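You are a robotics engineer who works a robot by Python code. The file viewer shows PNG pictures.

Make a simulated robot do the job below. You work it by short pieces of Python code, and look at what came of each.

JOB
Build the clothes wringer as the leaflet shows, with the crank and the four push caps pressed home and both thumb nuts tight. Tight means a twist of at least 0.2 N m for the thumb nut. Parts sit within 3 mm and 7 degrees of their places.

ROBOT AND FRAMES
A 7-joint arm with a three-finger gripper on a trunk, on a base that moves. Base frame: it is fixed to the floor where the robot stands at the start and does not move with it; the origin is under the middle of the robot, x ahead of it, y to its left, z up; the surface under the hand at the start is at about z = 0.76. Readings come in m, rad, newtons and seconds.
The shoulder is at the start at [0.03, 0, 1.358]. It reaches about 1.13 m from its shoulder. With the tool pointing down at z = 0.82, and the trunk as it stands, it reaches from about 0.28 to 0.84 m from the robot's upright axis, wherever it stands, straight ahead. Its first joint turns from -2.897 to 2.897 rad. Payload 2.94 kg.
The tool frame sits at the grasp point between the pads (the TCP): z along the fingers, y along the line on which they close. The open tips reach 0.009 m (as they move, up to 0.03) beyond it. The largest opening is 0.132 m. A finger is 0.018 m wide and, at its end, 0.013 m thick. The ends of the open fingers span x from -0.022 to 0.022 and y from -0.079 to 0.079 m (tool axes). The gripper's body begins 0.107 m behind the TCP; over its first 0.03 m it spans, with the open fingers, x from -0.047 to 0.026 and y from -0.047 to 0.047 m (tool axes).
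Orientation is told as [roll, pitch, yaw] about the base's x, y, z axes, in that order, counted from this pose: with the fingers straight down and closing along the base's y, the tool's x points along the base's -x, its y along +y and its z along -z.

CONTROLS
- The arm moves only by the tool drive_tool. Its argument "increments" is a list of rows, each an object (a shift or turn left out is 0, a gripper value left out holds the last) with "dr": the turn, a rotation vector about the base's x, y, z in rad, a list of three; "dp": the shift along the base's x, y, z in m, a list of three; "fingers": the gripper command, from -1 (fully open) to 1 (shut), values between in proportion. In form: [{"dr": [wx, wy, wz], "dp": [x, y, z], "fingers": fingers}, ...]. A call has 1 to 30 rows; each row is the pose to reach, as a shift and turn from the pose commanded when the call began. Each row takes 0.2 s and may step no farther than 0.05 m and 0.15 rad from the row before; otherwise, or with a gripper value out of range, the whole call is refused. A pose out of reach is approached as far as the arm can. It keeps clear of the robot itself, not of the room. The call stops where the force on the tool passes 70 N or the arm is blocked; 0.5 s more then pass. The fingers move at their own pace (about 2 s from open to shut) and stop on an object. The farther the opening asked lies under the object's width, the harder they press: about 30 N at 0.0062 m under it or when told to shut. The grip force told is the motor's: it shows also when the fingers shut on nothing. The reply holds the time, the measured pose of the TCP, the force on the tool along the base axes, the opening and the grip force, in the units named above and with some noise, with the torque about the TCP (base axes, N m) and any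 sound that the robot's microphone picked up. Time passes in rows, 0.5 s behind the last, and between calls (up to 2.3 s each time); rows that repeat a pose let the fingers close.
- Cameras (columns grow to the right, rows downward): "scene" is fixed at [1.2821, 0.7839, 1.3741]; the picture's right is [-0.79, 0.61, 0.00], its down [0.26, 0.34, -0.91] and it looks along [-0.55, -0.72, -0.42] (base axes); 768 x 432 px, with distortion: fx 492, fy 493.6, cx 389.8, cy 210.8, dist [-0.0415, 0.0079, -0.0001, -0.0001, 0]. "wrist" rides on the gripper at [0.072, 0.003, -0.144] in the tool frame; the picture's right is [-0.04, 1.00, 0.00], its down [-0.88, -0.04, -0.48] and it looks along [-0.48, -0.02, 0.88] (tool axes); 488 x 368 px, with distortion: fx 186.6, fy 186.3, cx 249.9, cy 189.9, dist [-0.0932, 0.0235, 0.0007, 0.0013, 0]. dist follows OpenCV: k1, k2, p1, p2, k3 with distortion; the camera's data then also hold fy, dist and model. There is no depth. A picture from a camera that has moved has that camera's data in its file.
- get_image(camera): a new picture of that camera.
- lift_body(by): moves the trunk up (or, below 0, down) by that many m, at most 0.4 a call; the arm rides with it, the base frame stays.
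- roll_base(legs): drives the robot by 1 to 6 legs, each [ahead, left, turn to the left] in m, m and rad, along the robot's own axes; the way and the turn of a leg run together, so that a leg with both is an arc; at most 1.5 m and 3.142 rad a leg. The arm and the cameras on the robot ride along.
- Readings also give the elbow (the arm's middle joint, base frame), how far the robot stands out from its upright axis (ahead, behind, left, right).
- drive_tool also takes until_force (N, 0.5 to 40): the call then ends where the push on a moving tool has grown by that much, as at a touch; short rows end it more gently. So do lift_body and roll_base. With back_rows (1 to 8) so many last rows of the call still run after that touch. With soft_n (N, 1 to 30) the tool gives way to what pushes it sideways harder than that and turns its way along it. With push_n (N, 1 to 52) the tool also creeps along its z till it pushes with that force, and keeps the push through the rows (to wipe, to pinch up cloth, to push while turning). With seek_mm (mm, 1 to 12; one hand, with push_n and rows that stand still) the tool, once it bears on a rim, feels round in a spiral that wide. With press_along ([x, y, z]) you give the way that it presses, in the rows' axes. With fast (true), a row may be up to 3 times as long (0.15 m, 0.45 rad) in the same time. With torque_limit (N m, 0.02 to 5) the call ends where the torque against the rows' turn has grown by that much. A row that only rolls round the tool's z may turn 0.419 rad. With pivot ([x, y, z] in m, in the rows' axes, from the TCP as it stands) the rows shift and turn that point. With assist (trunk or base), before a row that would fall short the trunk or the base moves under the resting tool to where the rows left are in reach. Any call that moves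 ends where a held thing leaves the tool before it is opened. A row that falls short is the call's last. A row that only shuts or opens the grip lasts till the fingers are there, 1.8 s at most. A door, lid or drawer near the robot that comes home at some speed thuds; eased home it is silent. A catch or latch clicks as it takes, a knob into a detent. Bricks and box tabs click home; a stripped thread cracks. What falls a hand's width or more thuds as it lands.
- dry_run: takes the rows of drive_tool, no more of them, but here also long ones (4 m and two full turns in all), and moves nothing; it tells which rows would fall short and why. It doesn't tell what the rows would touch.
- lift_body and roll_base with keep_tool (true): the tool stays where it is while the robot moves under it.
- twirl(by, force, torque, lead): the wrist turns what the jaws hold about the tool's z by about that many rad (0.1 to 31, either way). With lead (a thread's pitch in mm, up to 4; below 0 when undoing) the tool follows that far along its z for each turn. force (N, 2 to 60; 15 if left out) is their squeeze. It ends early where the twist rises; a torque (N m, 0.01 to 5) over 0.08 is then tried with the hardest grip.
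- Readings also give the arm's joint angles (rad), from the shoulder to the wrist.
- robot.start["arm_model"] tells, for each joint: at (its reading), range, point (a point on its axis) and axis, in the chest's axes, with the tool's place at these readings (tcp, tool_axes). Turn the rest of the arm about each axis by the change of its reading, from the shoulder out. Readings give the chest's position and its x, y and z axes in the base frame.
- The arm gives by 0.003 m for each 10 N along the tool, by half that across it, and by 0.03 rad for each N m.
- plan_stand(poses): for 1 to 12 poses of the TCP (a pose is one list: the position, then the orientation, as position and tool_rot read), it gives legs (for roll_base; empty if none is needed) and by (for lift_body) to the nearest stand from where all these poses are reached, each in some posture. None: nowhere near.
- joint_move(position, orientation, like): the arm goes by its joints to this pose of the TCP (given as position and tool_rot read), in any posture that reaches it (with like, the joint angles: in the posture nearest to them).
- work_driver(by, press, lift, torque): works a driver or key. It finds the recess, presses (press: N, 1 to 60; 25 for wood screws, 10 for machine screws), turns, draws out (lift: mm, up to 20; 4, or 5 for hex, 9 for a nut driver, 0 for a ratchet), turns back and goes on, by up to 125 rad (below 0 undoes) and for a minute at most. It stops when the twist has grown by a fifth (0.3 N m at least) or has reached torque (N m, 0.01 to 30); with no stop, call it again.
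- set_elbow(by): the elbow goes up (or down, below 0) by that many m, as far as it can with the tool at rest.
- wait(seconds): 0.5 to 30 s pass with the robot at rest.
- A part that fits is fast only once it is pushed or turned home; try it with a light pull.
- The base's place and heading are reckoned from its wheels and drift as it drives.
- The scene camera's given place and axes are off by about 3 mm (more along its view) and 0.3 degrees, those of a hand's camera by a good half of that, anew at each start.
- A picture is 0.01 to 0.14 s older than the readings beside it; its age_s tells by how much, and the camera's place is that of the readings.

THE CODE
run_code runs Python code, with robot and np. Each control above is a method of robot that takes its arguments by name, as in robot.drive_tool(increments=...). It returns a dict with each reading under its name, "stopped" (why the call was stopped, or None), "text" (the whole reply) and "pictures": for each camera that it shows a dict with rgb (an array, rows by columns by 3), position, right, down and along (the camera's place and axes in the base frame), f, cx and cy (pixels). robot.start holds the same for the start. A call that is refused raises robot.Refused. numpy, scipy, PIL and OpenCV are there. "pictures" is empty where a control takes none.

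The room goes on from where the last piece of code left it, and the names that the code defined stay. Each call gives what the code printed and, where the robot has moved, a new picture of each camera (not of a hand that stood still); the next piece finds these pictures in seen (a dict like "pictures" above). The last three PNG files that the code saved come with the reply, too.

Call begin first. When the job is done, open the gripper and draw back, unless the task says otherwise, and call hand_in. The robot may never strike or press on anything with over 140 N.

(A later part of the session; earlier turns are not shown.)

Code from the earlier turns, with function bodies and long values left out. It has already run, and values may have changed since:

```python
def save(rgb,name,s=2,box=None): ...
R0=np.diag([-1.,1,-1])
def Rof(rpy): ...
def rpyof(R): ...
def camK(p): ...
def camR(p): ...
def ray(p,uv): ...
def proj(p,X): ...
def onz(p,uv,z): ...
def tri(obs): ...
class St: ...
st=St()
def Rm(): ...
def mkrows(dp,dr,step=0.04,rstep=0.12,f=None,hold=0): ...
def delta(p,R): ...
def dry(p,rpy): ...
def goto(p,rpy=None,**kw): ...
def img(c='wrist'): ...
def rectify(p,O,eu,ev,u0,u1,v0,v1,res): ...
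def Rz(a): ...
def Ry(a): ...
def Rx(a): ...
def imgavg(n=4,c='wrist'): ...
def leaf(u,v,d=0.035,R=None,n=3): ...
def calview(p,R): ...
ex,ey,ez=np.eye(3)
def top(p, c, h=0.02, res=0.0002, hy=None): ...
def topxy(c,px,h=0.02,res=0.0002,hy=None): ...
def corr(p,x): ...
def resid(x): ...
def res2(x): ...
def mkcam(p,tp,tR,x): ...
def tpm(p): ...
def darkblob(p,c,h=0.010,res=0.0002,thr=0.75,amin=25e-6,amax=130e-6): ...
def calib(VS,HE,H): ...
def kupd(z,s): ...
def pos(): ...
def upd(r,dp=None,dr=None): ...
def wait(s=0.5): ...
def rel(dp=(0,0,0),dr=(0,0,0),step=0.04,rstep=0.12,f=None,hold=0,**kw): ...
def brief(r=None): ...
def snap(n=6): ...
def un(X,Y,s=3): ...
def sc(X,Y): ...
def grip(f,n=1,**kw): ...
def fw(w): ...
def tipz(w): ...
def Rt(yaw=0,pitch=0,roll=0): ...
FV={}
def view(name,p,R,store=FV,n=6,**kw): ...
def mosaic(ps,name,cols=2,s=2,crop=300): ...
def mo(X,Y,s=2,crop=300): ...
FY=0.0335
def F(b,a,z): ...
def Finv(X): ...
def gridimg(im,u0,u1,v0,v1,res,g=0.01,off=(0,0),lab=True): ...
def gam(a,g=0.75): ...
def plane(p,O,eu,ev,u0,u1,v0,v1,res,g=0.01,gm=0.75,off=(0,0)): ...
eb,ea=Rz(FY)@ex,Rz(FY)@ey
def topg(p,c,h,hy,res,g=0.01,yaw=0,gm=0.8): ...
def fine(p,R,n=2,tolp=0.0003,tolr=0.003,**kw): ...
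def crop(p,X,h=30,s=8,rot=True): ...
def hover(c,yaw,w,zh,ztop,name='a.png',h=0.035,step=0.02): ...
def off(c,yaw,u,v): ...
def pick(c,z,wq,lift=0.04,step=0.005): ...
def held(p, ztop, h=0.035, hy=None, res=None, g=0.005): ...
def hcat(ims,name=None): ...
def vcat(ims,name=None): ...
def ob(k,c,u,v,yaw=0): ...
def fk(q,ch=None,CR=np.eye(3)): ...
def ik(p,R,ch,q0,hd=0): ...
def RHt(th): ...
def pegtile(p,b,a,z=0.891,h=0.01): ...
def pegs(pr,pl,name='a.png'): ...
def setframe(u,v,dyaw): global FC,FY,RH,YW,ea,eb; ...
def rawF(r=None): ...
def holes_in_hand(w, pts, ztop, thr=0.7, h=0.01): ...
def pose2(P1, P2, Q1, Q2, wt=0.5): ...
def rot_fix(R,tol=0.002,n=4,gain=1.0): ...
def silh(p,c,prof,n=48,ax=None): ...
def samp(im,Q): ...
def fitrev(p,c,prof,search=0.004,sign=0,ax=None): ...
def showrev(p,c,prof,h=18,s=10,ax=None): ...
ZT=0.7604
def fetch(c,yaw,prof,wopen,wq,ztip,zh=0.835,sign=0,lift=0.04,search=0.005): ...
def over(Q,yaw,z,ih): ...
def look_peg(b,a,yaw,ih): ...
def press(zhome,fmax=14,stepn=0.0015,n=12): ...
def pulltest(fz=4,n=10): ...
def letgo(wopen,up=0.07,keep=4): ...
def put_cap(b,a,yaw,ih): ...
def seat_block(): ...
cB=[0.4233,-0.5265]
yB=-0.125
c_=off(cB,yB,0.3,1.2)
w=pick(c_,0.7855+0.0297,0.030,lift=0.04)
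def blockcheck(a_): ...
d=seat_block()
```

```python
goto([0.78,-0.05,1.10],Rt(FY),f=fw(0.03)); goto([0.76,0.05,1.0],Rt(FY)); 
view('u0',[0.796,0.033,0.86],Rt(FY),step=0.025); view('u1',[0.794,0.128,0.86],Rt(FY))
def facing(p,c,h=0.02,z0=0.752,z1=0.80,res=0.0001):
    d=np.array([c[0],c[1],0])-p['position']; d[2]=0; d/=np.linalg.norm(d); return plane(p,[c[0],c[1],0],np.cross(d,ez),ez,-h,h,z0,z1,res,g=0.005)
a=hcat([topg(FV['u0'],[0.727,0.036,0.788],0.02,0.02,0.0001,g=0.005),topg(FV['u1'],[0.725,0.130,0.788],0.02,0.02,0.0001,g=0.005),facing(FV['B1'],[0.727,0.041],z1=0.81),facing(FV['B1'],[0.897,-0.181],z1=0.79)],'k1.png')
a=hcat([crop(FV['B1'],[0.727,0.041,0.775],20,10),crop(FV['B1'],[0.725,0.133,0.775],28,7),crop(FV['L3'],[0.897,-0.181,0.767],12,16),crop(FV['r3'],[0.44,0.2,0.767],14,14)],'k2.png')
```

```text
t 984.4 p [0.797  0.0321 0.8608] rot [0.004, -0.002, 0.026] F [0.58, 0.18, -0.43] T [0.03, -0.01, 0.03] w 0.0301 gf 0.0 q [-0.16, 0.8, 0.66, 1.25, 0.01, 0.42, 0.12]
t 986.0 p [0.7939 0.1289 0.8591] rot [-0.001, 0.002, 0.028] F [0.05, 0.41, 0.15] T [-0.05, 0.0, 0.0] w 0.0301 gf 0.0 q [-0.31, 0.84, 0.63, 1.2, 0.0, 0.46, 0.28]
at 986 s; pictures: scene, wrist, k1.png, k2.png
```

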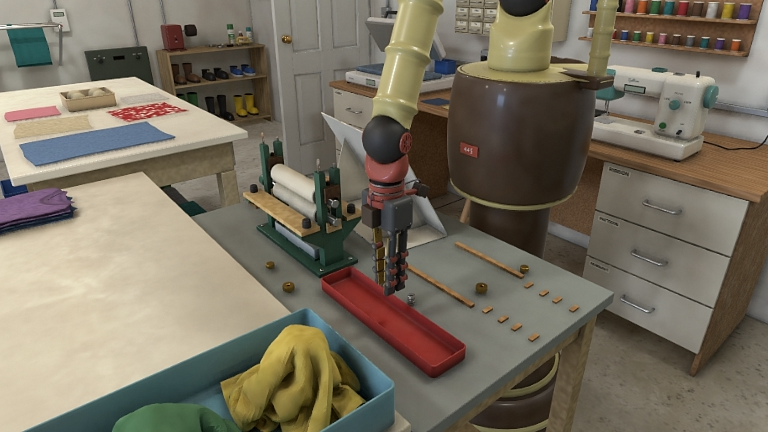

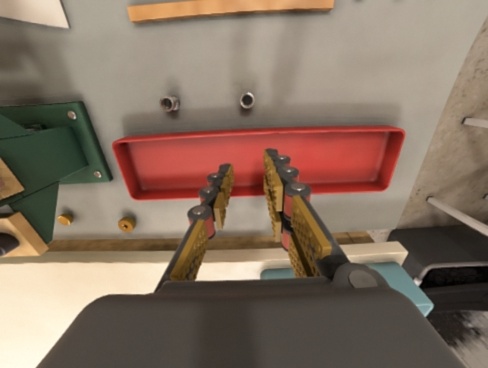

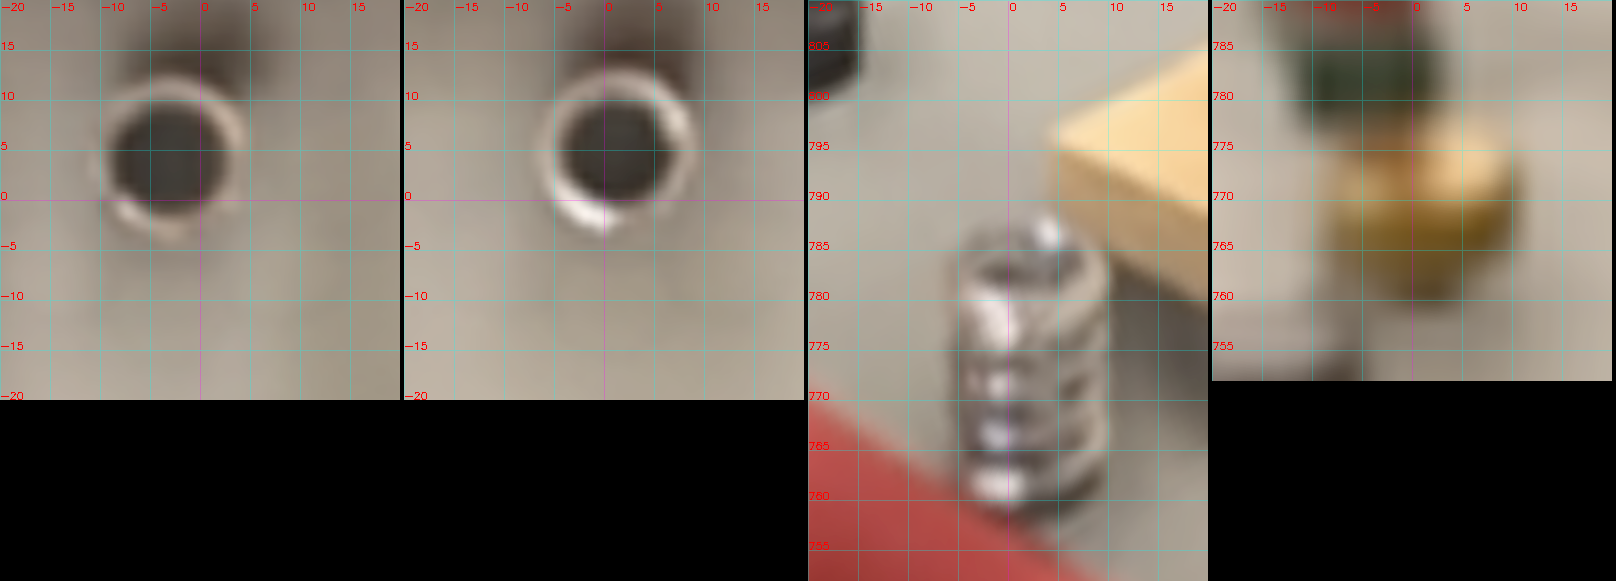

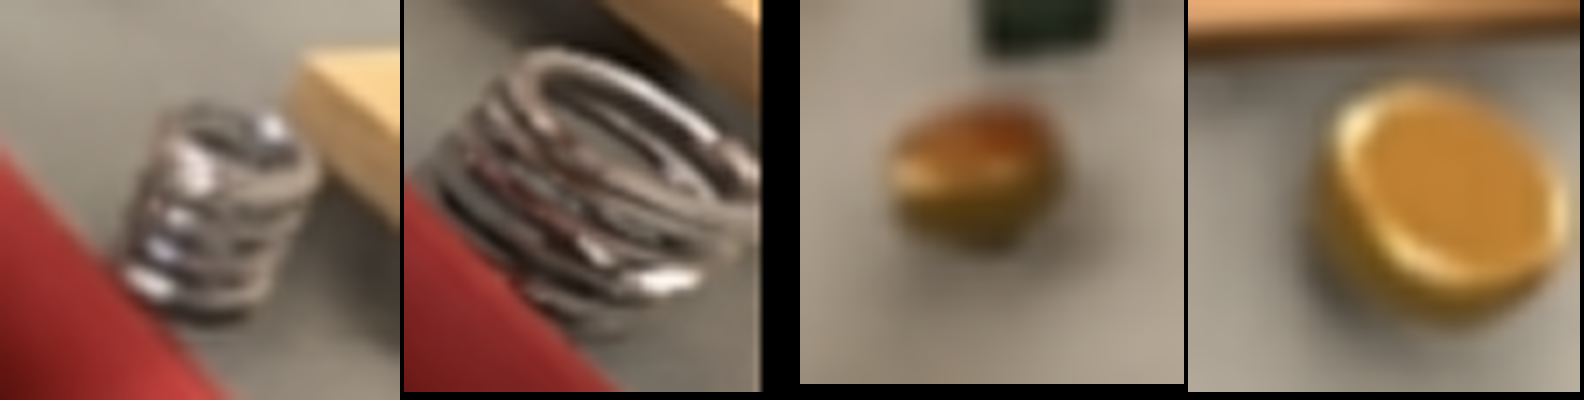

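```python
print(brief())
```

```text
t 986.0 p [0.7939 0.1289 0.8591] rot [-0.001, 0.002, 0.028] F [0.05, 0.41, 0.15] T [-0.05, 0.0, 0.0] w 0.0301 gf 0.0 q [-0.31, 0.84, 0.63, 1.2, 0.0, 0.46, 0.28]
None
at 986 s; pictures: none, as the robot has not moved
```

```python
grip(fw(0.036),2)
goto([0.730,0.129,0.86],Rt(FY),step=0.015); fine([0.730,0.129,0.845],Rt(FY),n=1); w=snap(8); brief()
profS=[(0.0079,0.0),(0.0079,0.024)]
c1,sc_=fitrev(w,[0.7298,0.129,ZT],profS,0.004); print(c1,sc_)
a=hcat([showrev(w,c1,profS,h=26,s=10),facing(w,c1,h=0.02,z0=0.752,z1=0.80)],'k1.png')
```

```text
t 989.0 p [0.7293 0.1283 0.8452] rot [-0.003, 0.002, 0.027] F [0.07, -0.11, -0.25] T [0.0, 0.03, -0.03] w 0.0361 gf 0.1 q [-0.35, 0.76, 0.72, 1.32, -0.0, 0.34, 0.33]
[0.731  0.1279 0.7604] 1.3519384088160253
at 989 s; pictures: scene, wrist, k1.png
```

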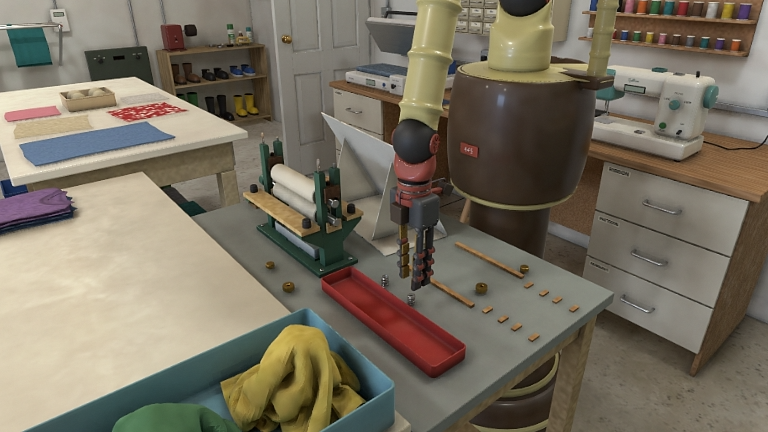

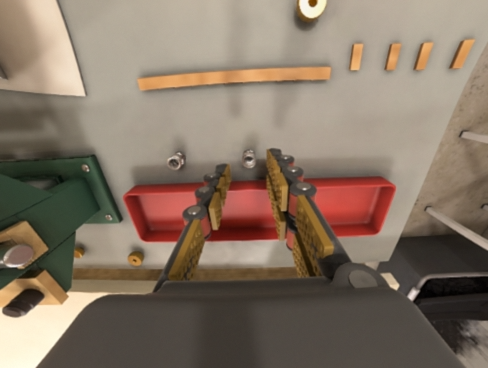

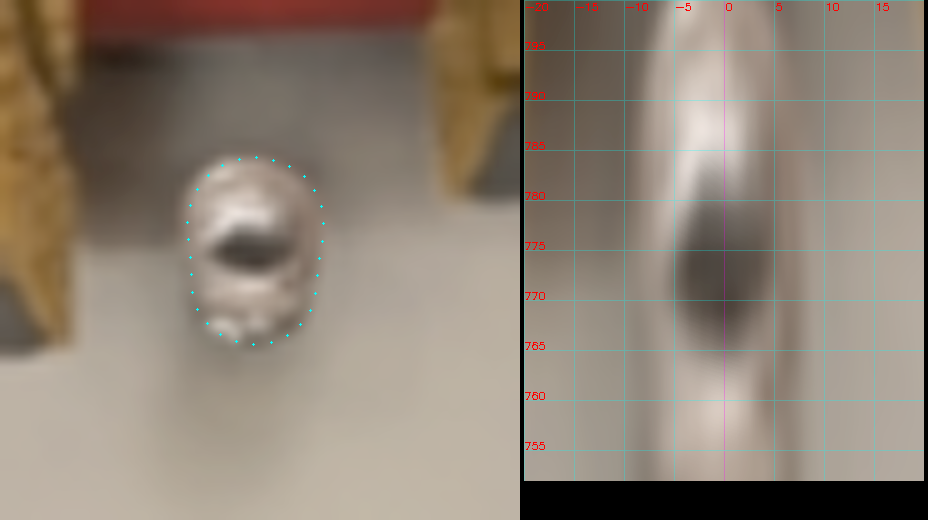

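```python
print(Rt(FY,0,-0.26).round(3))
c=np.array([0.7306,0.1285,ZT])
w=pick(c-Rz(FY)@ey*0.0005,ZT+0.017+tipz(0.0145),0.010,lift=0.04)
A=w['tR']@R0; X=w['tp']+w['tR']@np.array([-0.0003,0.0005,st.zg-ZT])
c2,sc_=fitrev(w,X,profS,0.002,0,ax=A); print((w['tR'].T@(c2-w['tp'])*1000).round(2),sc_)
a=hcat([showrev(w,X,profS,h=26,s=10,ax=A),showrev(w,c2,profS,h=26,s=10,ax=A)],'k1.png')
```

```text
[[-1.    -0.025  0.007]
 [-0.025  0.966 -0.257]
 [ 0.    -0.257 -0.966]]
t 991.4 p [0.7309 0.1282 0.805 ] rot [-0.004, 0.004, 0.026] F [-0.1, 0.7, -0.1] T [-0.01, 0.0, 0.01] w 0.0361 gf 0.2 q [-0.35, 0.85, 0.72, 1.25, -0.0, 0.31, 0.33]
t 993.2 p [0.7309 0.1283 0.8048] rot [-0.006, 0.006, 0.026] F [0.04, -0.05, -0.03] T [-0.01, -0.01, 0.02] w 0.016 gf 23.8 q [-0.35, 0.85, 0.72, 1.25, -0.01, 0.32, 0.33]
t 994.6 p [0.7304 0.1284 0.845 ] rot [-0.006, 0.006, 0.026] F [-0.46, 0.08, 0.16] T [-0.05, -0.01, -0.03] w 0.016 gf 24.6 q [-0.35, 0.76, 0.72, 1.32, -0.01, 0.34, 0.33]
[ 0.2   1.   44.44] 1.6030536501424626
at 995 s; pictures: scene, wrist, k1.png
```

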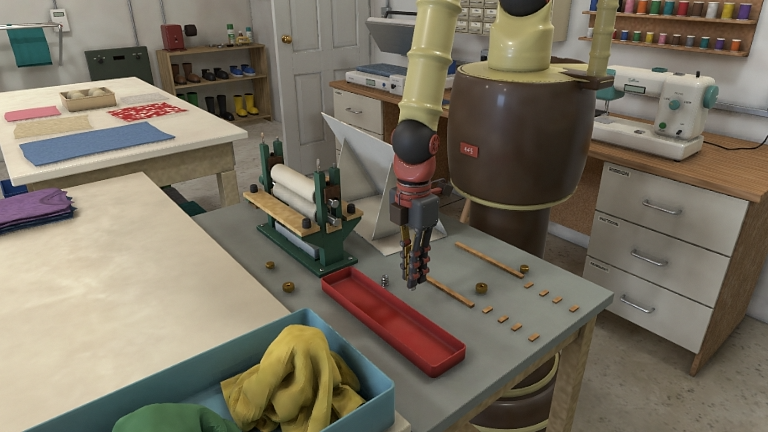

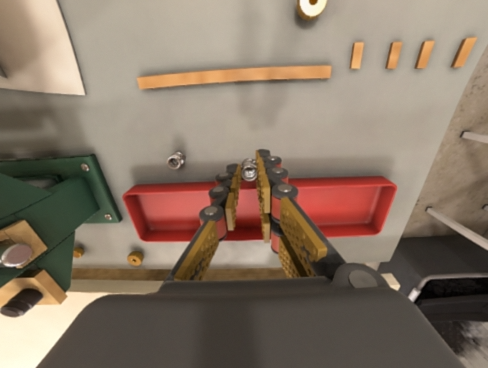

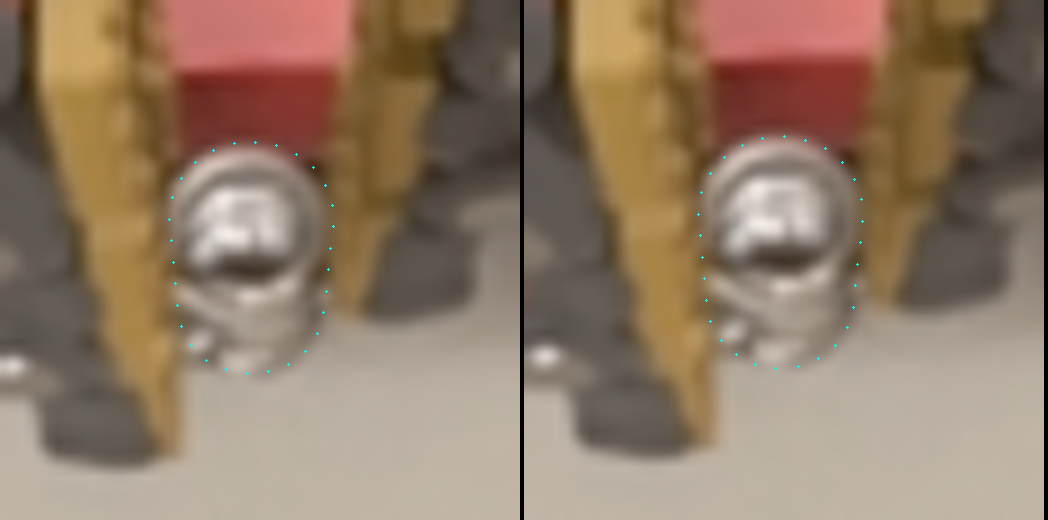

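```python
st.ih=np.array([0.0,0.0010,0.0444])
def tcp_for(Q,R,ih): return np.array(Q)-R@ih
Rs=Rt(FY,0,-0.28)
rel([0,0,1.12-pos()[2]],step=0.03)
P=tcp_for(F(-0.0009,0.132,1.06),Rs,st.ih); print(P)
dry(P,[-0.28,0,FY])
goto([P[0],P[1],1.12],Rs,step=0.025); fine(P,Rs); print(rot_fix(Rs)); w=snap(8); brief()
a=hcat([topg(w,F(0,0.13,z),0.035,0.025,0.0001,g=0.005,yaw=FY) for z in (1.002,0.973)],'k1.png')
```

```text
[ 0.7752 -0.0919  1.1029]
every row is in reach
[-0.0011  0.002  -0.0015]
t 1004.4 p [ 0.7749 -0.0921  1.1037] rot [-0.279, -0.002, 0.027] F [-0.57, -0.39, 0.11] T [0.01, 0.0, -0.02] w 0.016 gf 24.2 q [-0.08, 0.33, 0.6, 1.53, -0.43, 0.73, 0.38]
at 1004 s; pictures: scene, wrist, k1.png
```

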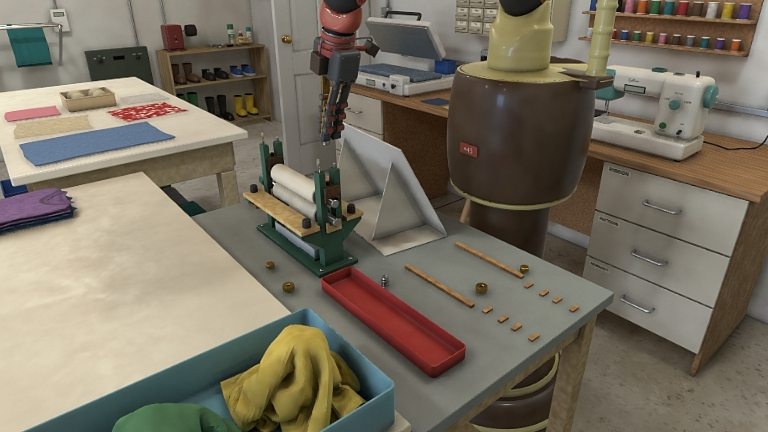

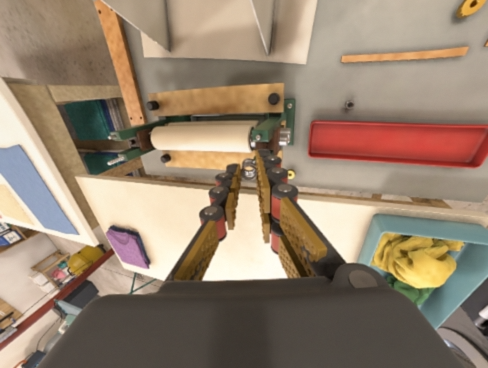

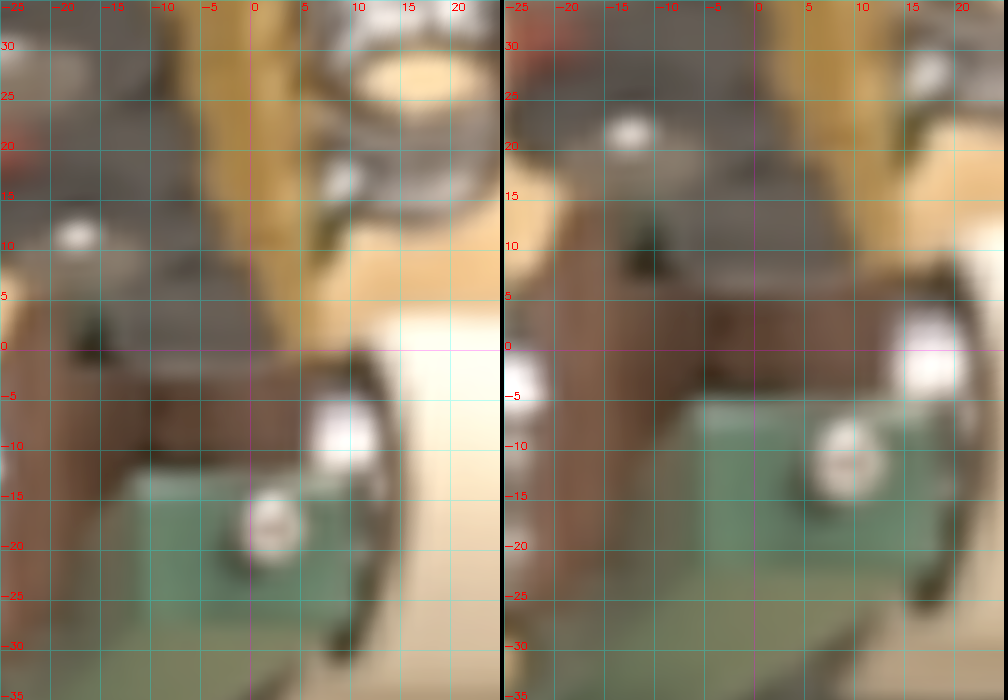

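```python
goto(F(0.075,0.133,1.11),Rt(FY),step=0.025); goto(F(0.075,0.133,1.0),Rt(FY),step=0.015,until_force=3,hold=3); print(rot_fix(Rt(FY))); w=snap(12); brief(); print(Finv(w['position']))
FV['spL']=w
a=hcat([topg(w,F(0,0.13,z),0.035,0.02,0.0001,g=0.005,yaw=FY,gm=g_) for z,g_ in ((1.002,0.8),(0.973,0.5),(0.965,0.5))],'k1.png')
```

```text
[ 0.001  -0.001   0.0035]
t 1014.1 p [ 0.8512 -0.0997  0.999 ] rot [-0.001, 0.001, 0.022] F [-0.09, 0.24, 0.09] T [-0.02, -0.01, 0.0] w 0.016 gf 24.0 q [0.06, 0.65, 0.55, 1.29, -0.0, 0.65, -0.08]
[0.0041 0.1386 1.1441]
at 1014 s; pictures: scene, wrist, k1.png
```

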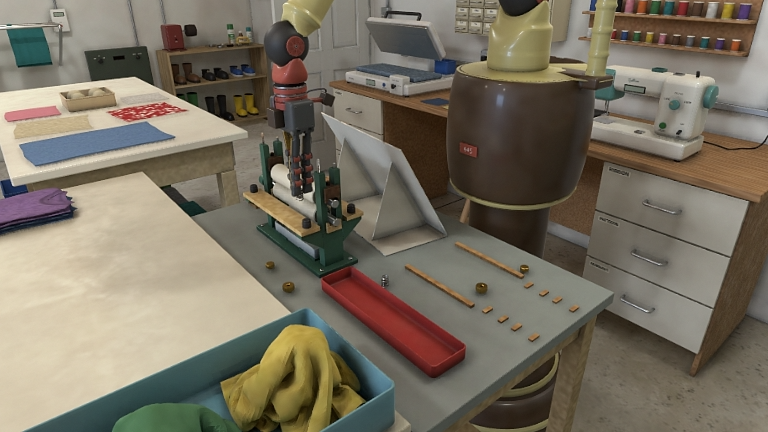

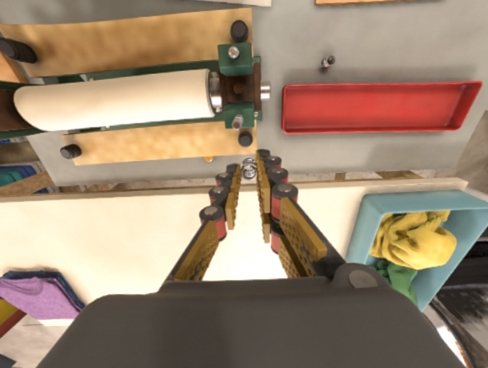

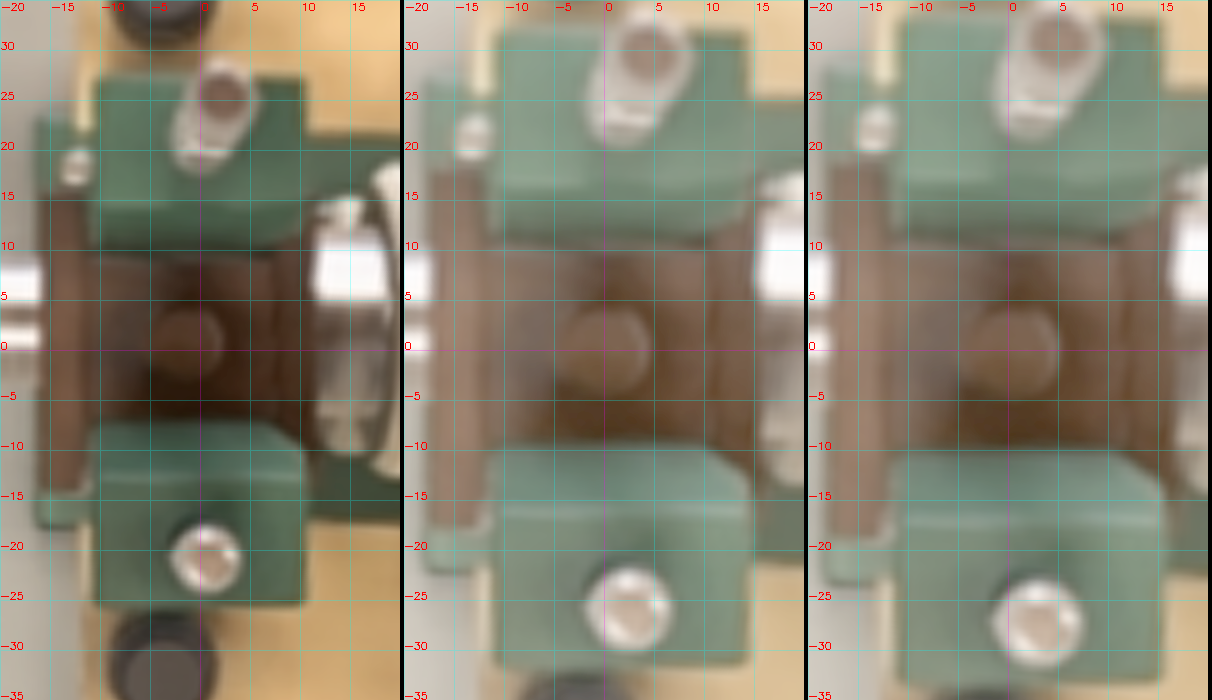

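```python
rel([0,0,0.10],step=0.025)
P=tcp_for(F(-0.0007,0.132,1.05),Rs,st.ih)
goto([P[0],P[1],1.10],Rs,step=0.02); fine(P,Rs); print(rot_fix(Rs))
P=tcp_for(F(-0.0007,0.132,1.002),Rs,st.ih); goto(P,Rs,step=0.005,until_force=2,hold=3); brief()
for i in range(3): wait(0.5)
w=snap(10); 
def botF(w=None):
    return Finv(pos()+Rm()@st.ih)*1000
print(botF())
A=w['tR']@R0; X=w['tp']+w['tR']@st.ih
a=hcat([topg(w,F(0,0.13,1.002),0.035,0.025,0.0001,g=0.005,yaw=FY),topg(w,F(0,0.13,1.013),0.035,0.025,0.0001,g=0.005,yaw=FY)],'k1.png')
```

```text
[-0.004   0.0009 -0.0035]
t 1024.4 p [ 0.7756 -0.0918  1.0447] rot [-0.284, -0.003, 0.029] F [-0.22, 0.01, -0.22] T [0.0, 0.01, -0.02] w 0.016 gf 24.4 q [-0.08, 0.42, 0.65, 1.49, -0.48, 0.64, 0.45]
[  -0.0859  131.2481 1001.4086]
at 1026 s; pictures: scene, wrist, k1.png
```

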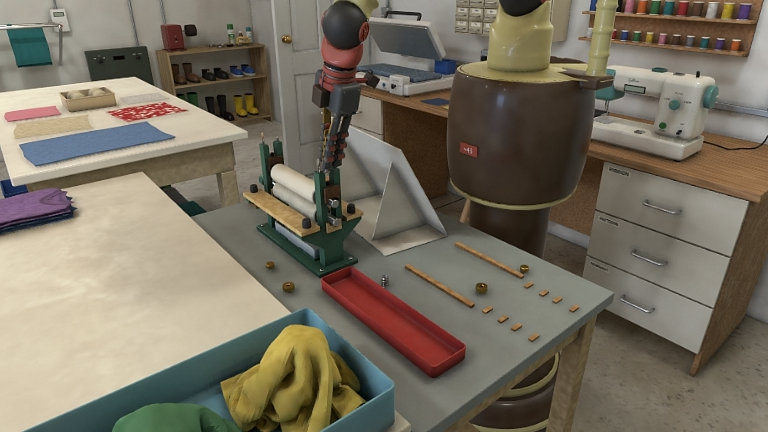

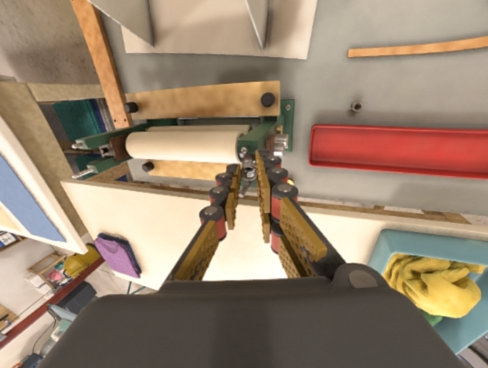

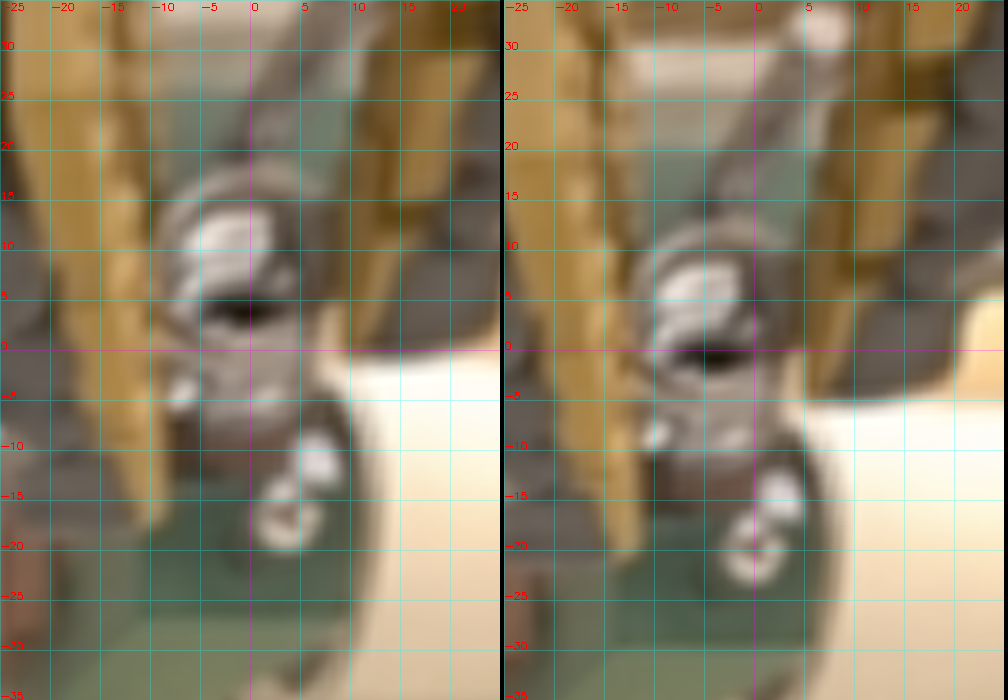

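```python
def toBot(b,a,z,step=0.003,fmax=2,hold=2):
    d=F(b,a,z)-(pos()+Rm()@st.ih); r=rel(d,step=step,until_force=fmax,hold=hold); print(botF().round(1),rawF().round(1),r['stopped'],r['gripper_width']); return r
toBot(-0.0009,0.132,1.001)
r=toBot(-0.0009,0.132,0.978)
if not r['stopped']:
    r=toBot(-0.0009,0.1304,0.978,step=0.001)
    wait(1.0); print(rawF().round(2))
w=snap(10)
a=hcat([topg(w,F(0,0.13,1.002),0.035,0.025,0.0001,g=0.005,yaw=FY),topg(w,F(0,0.13,1.013),0.035,0.025,0.0001,g=0.005,yaw=FY)],'k1.png')
```

```text
[  -0.7  132.  1000.9] [-0.3  0.   0.2] None 0.016
[ -1.1 132.2 977.9] [-0.2  0.1 -0.5] None 0.016
[ -1.3 130.6 977.7] [-0.5  0.2 -0.3] None 0.016
[-0.03  0.15 -0.16]
at 1031 s; pictures: scene, wrist, k1.png
```

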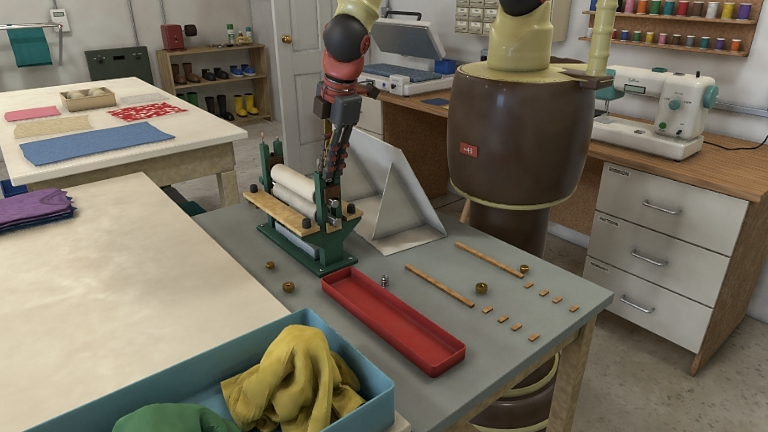

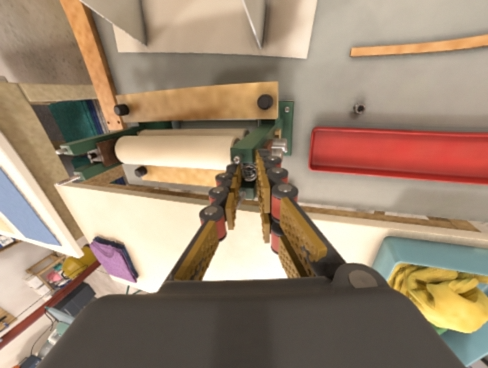

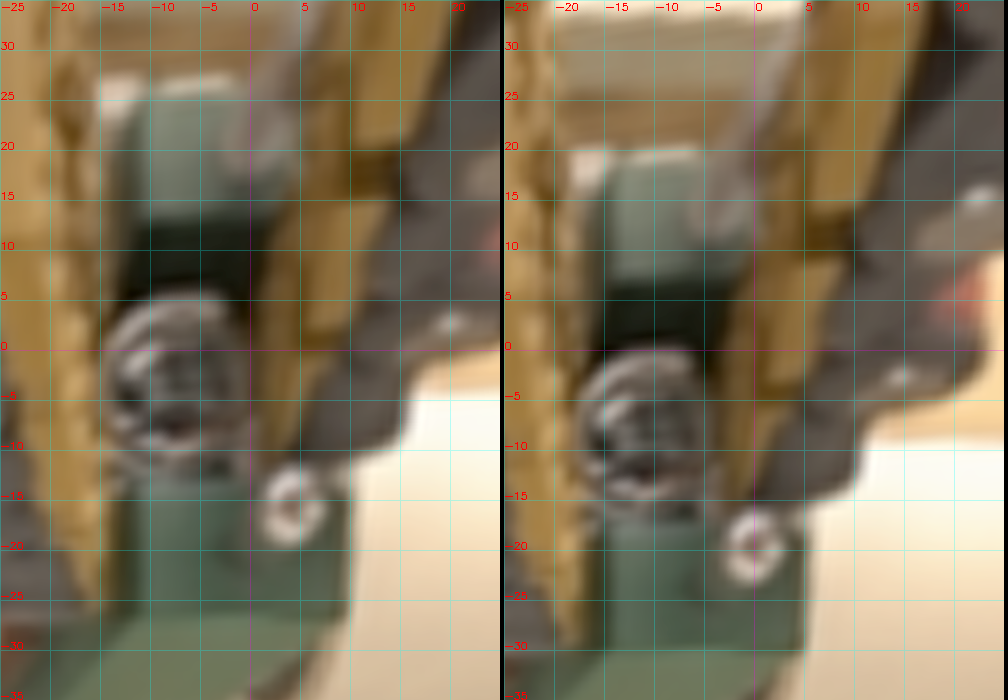

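```python
rel(eb*0.0005,hold=2)
for i in range(9):
    r=rel([0,0,-0.0015],step=0.001,hold=3); f_=rawF(); print(botF().round(1),f_.round(1),r['gripper_width'],r.get('heard',''))
    if np.linalg.norm(f_)>1.5: break
w=snap(10)
a=hcat([topg(w,F(0,0.13,1.002),0.035,0.025,0.0001,g=0.005,yaw=FY),topg(w,F(0,0.13,0.99),0.035,0.025,0.0001,g=0.005,yaw=FY)],'k1.png')
```

```text
[ -0.8 130.1 976.9] [0.2 0.4 0.9] 0.016 
[ -1.1 129.9 975.3] [ 0.3  0.2 -0.2] 0.016 
[ -1.  129.9 973.4] [ 0.  -0.1 -0.2] 0.016 
[ -1.  129.7 971.9] [0.4 0.1 0.3] 0.016 
[ -0.9 129.6 970.3] [-0.2  0.8 -0.2] 0.016 
[ -0.8 129.5 969.1] [ 0.2 -0.2  0.9] 0.016 
[ -0.7 129.8 968.2] [-0.  -0.2  5.8] 0.016
at 1039 s; pictures: scene, wrist, k1.png
```

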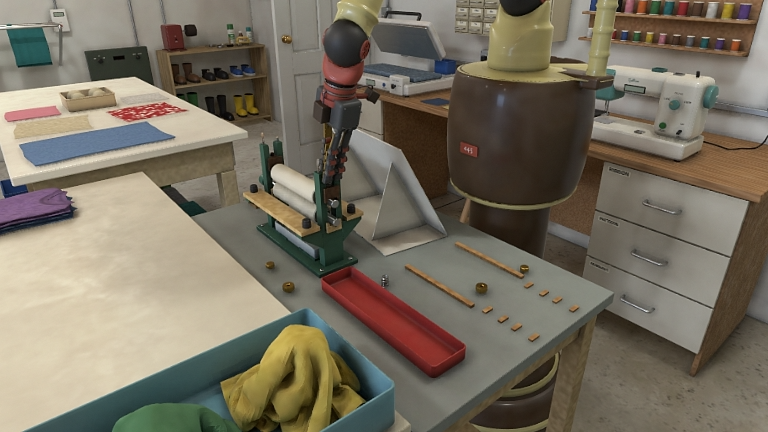

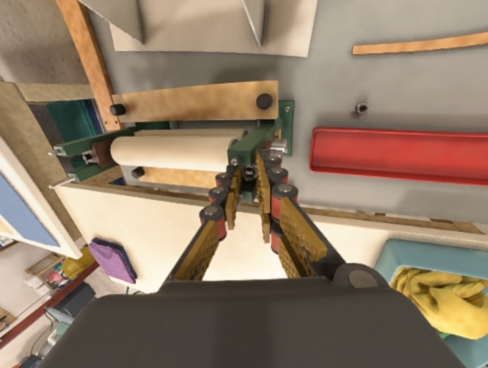

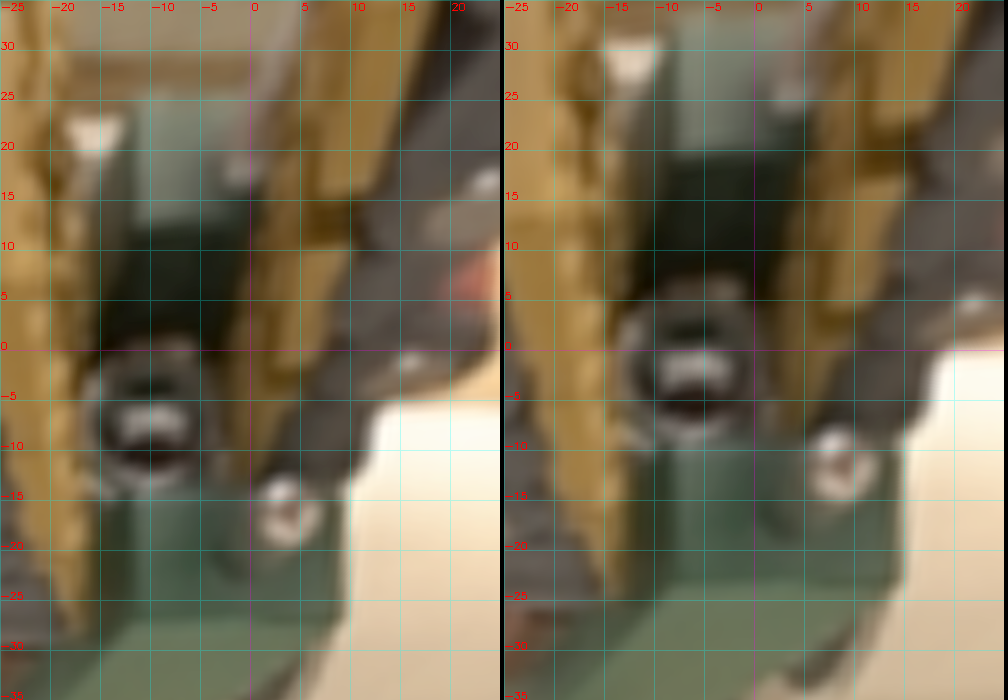

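```python
def mF(n=5):
    r=rel([0,0,0],hold=n); return rawF()
rel([0,0,0.0018],step=0.001,hold=3); print(botF().round(1),mF().round(2))
n=0
for i in range(6):
    r=rel(ea*0.0007,step=0.001,hold=5); n+=1; f_=rawF(); print(botF().round(1),f_.round(2),r['gripper_width'],r.get('heard',''))
    if np.linalg.norm(f_)>1.2: break
rel(-ea*0.0007*n,step=0.001,hold=3); print(botF().round(1),mF().round(2))
```

```text
[ -0.7 130.  970.1] [0.24 1.02 1.98]
[ -0.5 130.8 970. ] [ 0.58 -0.81  1.92] 0.016 
[ -0.5 130.4 969.9] [0.39 0.13 2.03]
at 1045 s; pictures: scene, wrist
```

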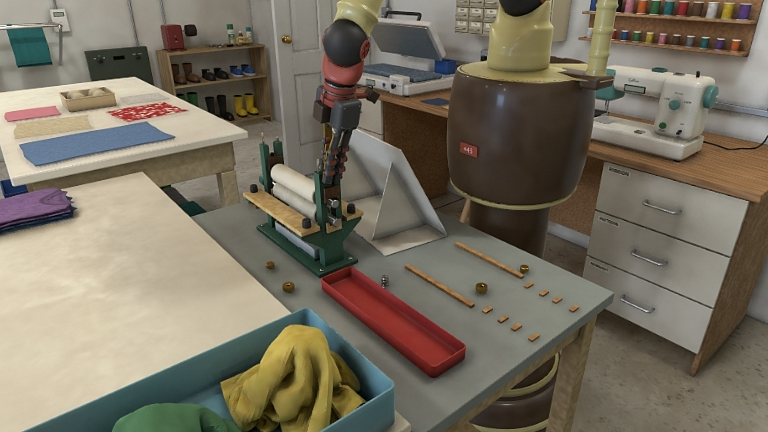

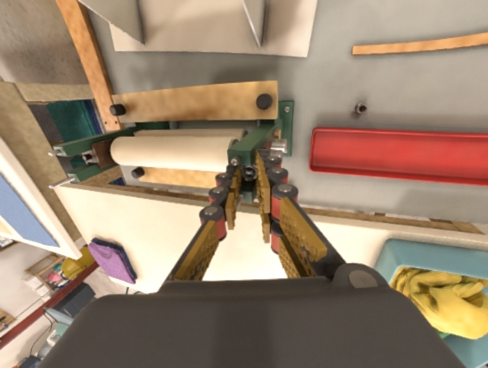

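```python
rel([0,0,0.001],step=0.001,hold=3); print(botF().round(1),mF().round(2), st.r['position'], pos())
F0=rawF().copy()
n=0
for i in range(6):
    r=rel(ea*0.0007,step=0.001,hold=5); n+=1; f_=rawF(); print(botF().round(1),f_.round(2),r['gripper_width'],r.get('heard',''))
    if np.linalg.norm(f_-F0)>1.5: break
rel(-ea*0.0007*n,step=0.001,hold=3); print(botF().round(1),mF().round(2))
```

```text
[ -0.5 130.5 970.7] [ 0.18  1.07 -0.55] [0.7755, -0.0934, 1.0131] [ 0.7755 -0.0933  1.0135]
[ -0.8 131.1 970.7] [ 0.21 -0.38  0.25] 0.016 
[ -0.9 130.5 970.9] [ 0.12 -0.05  0.16]
at 1051 s; pictures: scene, wrist
```

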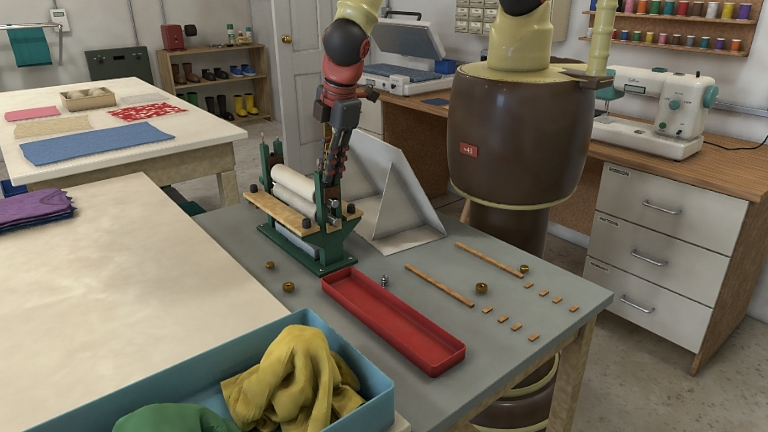

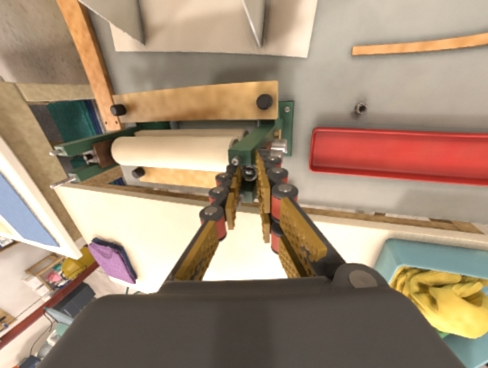

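```python
def feel(d,nmax=6,s=0.0007,thr=1.5):
    n=0
    for i in range(nmax):
        r=rel(d*s,step=0.001,hold=5); n+=1; f_=rawF(); print(botF().round(1),f_.round(2),r['gripper_width'],r.get('heard',''))
        if -f_@d>thr or np.linalg.norm(f_)>2*thr: break
    rel(-d*s*n,step=0.001,hold=3); print('back',botF().round(1),mF().round(2))
feel(ea)
```

```text
[ -1.  131.  970.7] [-0.2   0.14  0.09] 0.016 
[ -0.7 131.6 970.5] [ 0.   -0.21  0.04] 0.016 
[ -0.6 132.1 970.5] [ 0.62 -2.26  0.19] 0.016 
back [ -0.5 130.3 970.3] [ 0.09 -0.15  0.23]
at 1058 s; pictures: scene, wrist
```

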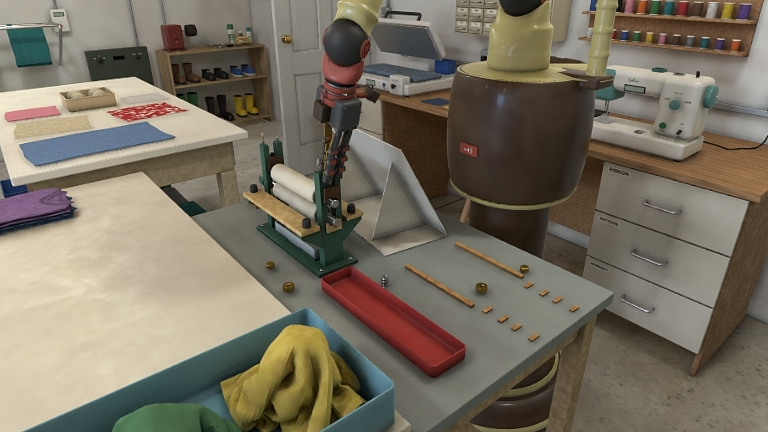

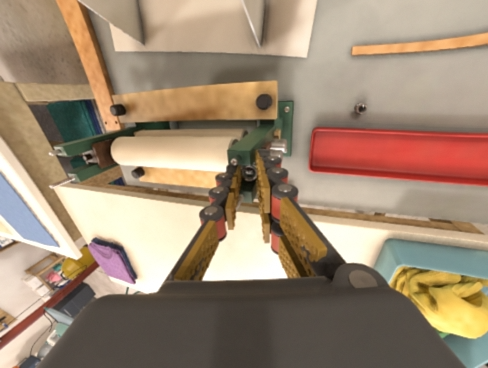

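```python
rel([0,0,-0.0008],step=0.001,hold=3); print(botF().round(1),mF().round(2))
for ww in (0.020,0.026,0.032,0.038):
    r=grip(fw(ww),3); print(r['gripper_width'],rawF().round(1),r.get('heard',''))
w=snap(8); t1=topg(w,F(0,0.13,0.991),0.035,0.025,0.0001,g=0.005,yaw=FY,gm=0.6)
r=rel([0,0,0.035],step=0.004,until_force=3,hold=2); brief()
w=snap(8); t2=topg(w,F(0,0.13,0.991),0.035,0.025,0.0001,g=0.005,yaw=FY,gm=0.6)
a=hcat([t1,t2],'k1.png')
```

```text
[ -0.4 130.5 969.7] [ 0.65  0.08 -0.05]
0.02 [0.1 0.  0.3] 
0.026 [-0.3  0.  -0.2] 
0.0319 [ 0.  0. -0.] 
0.0379 [ 0.2 -0.1  0. ] 
t 1067.3 p [ 0.7757 -0.0933  1.0479] rot [-0.285, -0.002, 0.025] F [-0.35, 0.15, 0.18] T [0.02, -0.01, -0.01] w 0.0379 gf 0.1 q [-0.08, 0.41, 0.65, 1.49, -0.48, 0.65, 0.45]
at 1067 s; pictures: scene, wrist, k1.png
```

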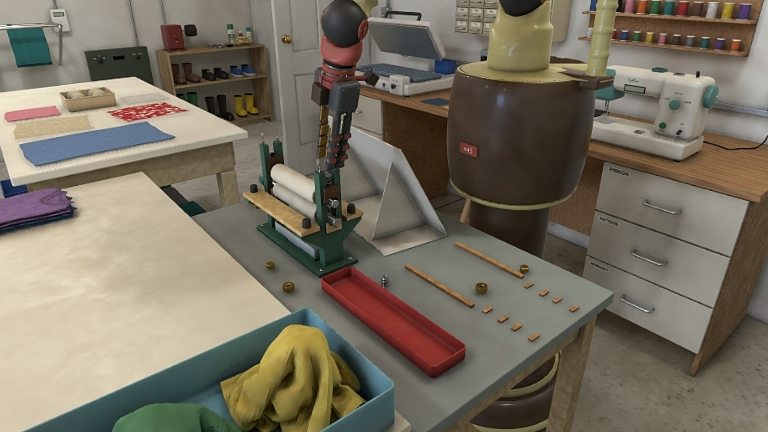

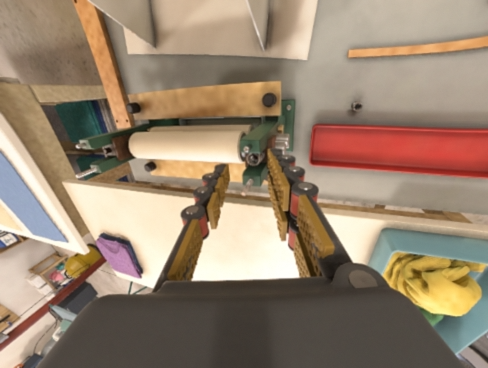

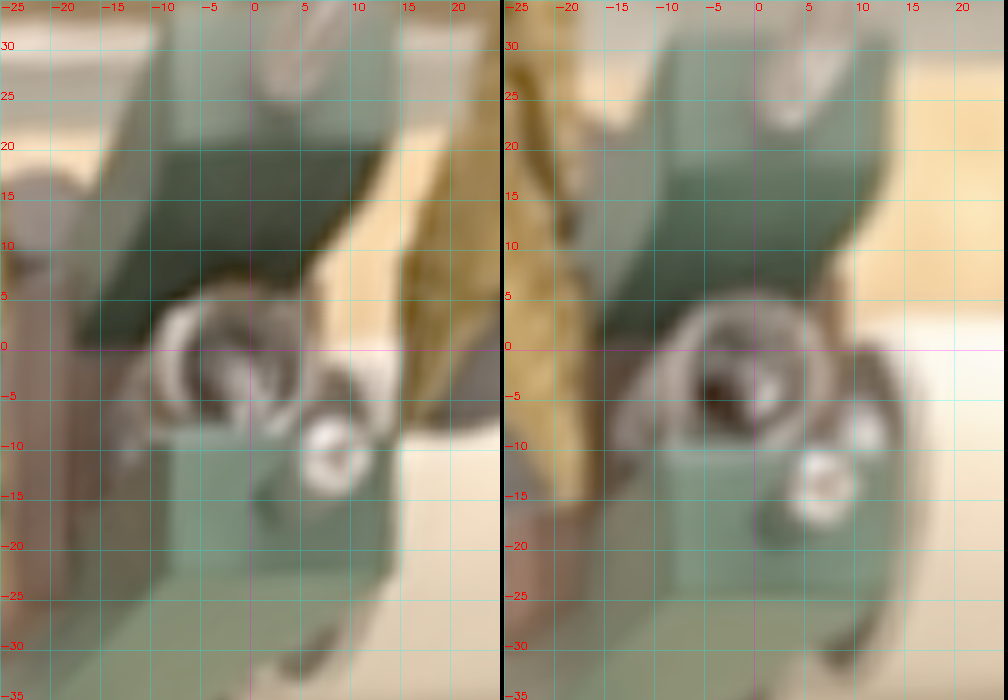

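```python
rel([0,0,0.05],step=0.02)
goto(F(0.075,0.127,1.10),Rt(FY),step=0.025); goto(F(0.075,0.127,1.0),Rt(FY),step=0.015,until_force=3,hold=3); w=snap(12); brief(); print(Finv(w['position'])); FV['spL2']=w
t=[topg(w,F(0,0.13,z),0.035,0.02,0.0001,g=0.005,yaw=FY,gm=0.6) for z in (0.990,)]
goto(F(0.075,0.06,1.0),Rt(FY),step=0.015,until_force=3,hold=3); w=snap(12); FV['spL3']=w; print(Finv(w['position']))
t.append(topg(w,F(0,0.13,0.990),0.035,0.02,0.0001,g=0.005,yaw=FY,gm=0.6))
goto(F(0.075,-0.133,1.0),Rt(FY),step=0.02,until_force=3,hold=3); w=snap(12); FV['spR']=w; print(Finv(w['position'])); brief()
t+= [topg(w,F(0,-0.13,z),0.035,0.02,0.0001,g=0.005,yaw=FY,gm=g_) for z,g_ in ((1.013,0.8),(0.974,0.5))]
a=hcat(t,'k1.png')
```

```text
t 1074.5 p [ 0.851  -0.1062  1.0002] rot [0.002, 0.001, 0.025] F [0.47, -0.07, -0.53] T [-0.01, -0.05, 0.01] w 0.0379 gf 0.2 q [0.07, 0.65, 0.55, 1.29, 0.0, 0.66, -0.1]
[0.0036 0.1315 1.1453]
[0.0047 0.0633 1.1452]
[ 0.0031 -0.1268  1.1446]
t 1087.5 p [ 0.8579 -0.3646  1.    ] rot [0.0, -0.005, 0.025] F [-0.02, -0.07, -0.05] T [-0.01, 0.01, -0.01] w 0.0379 gf 0.0 q [0.43, 0.82, 0.44, 1.08, 0.0, 0.78, -0.46]
at 1088 s; pictures: scene, wrist, k1.png
```

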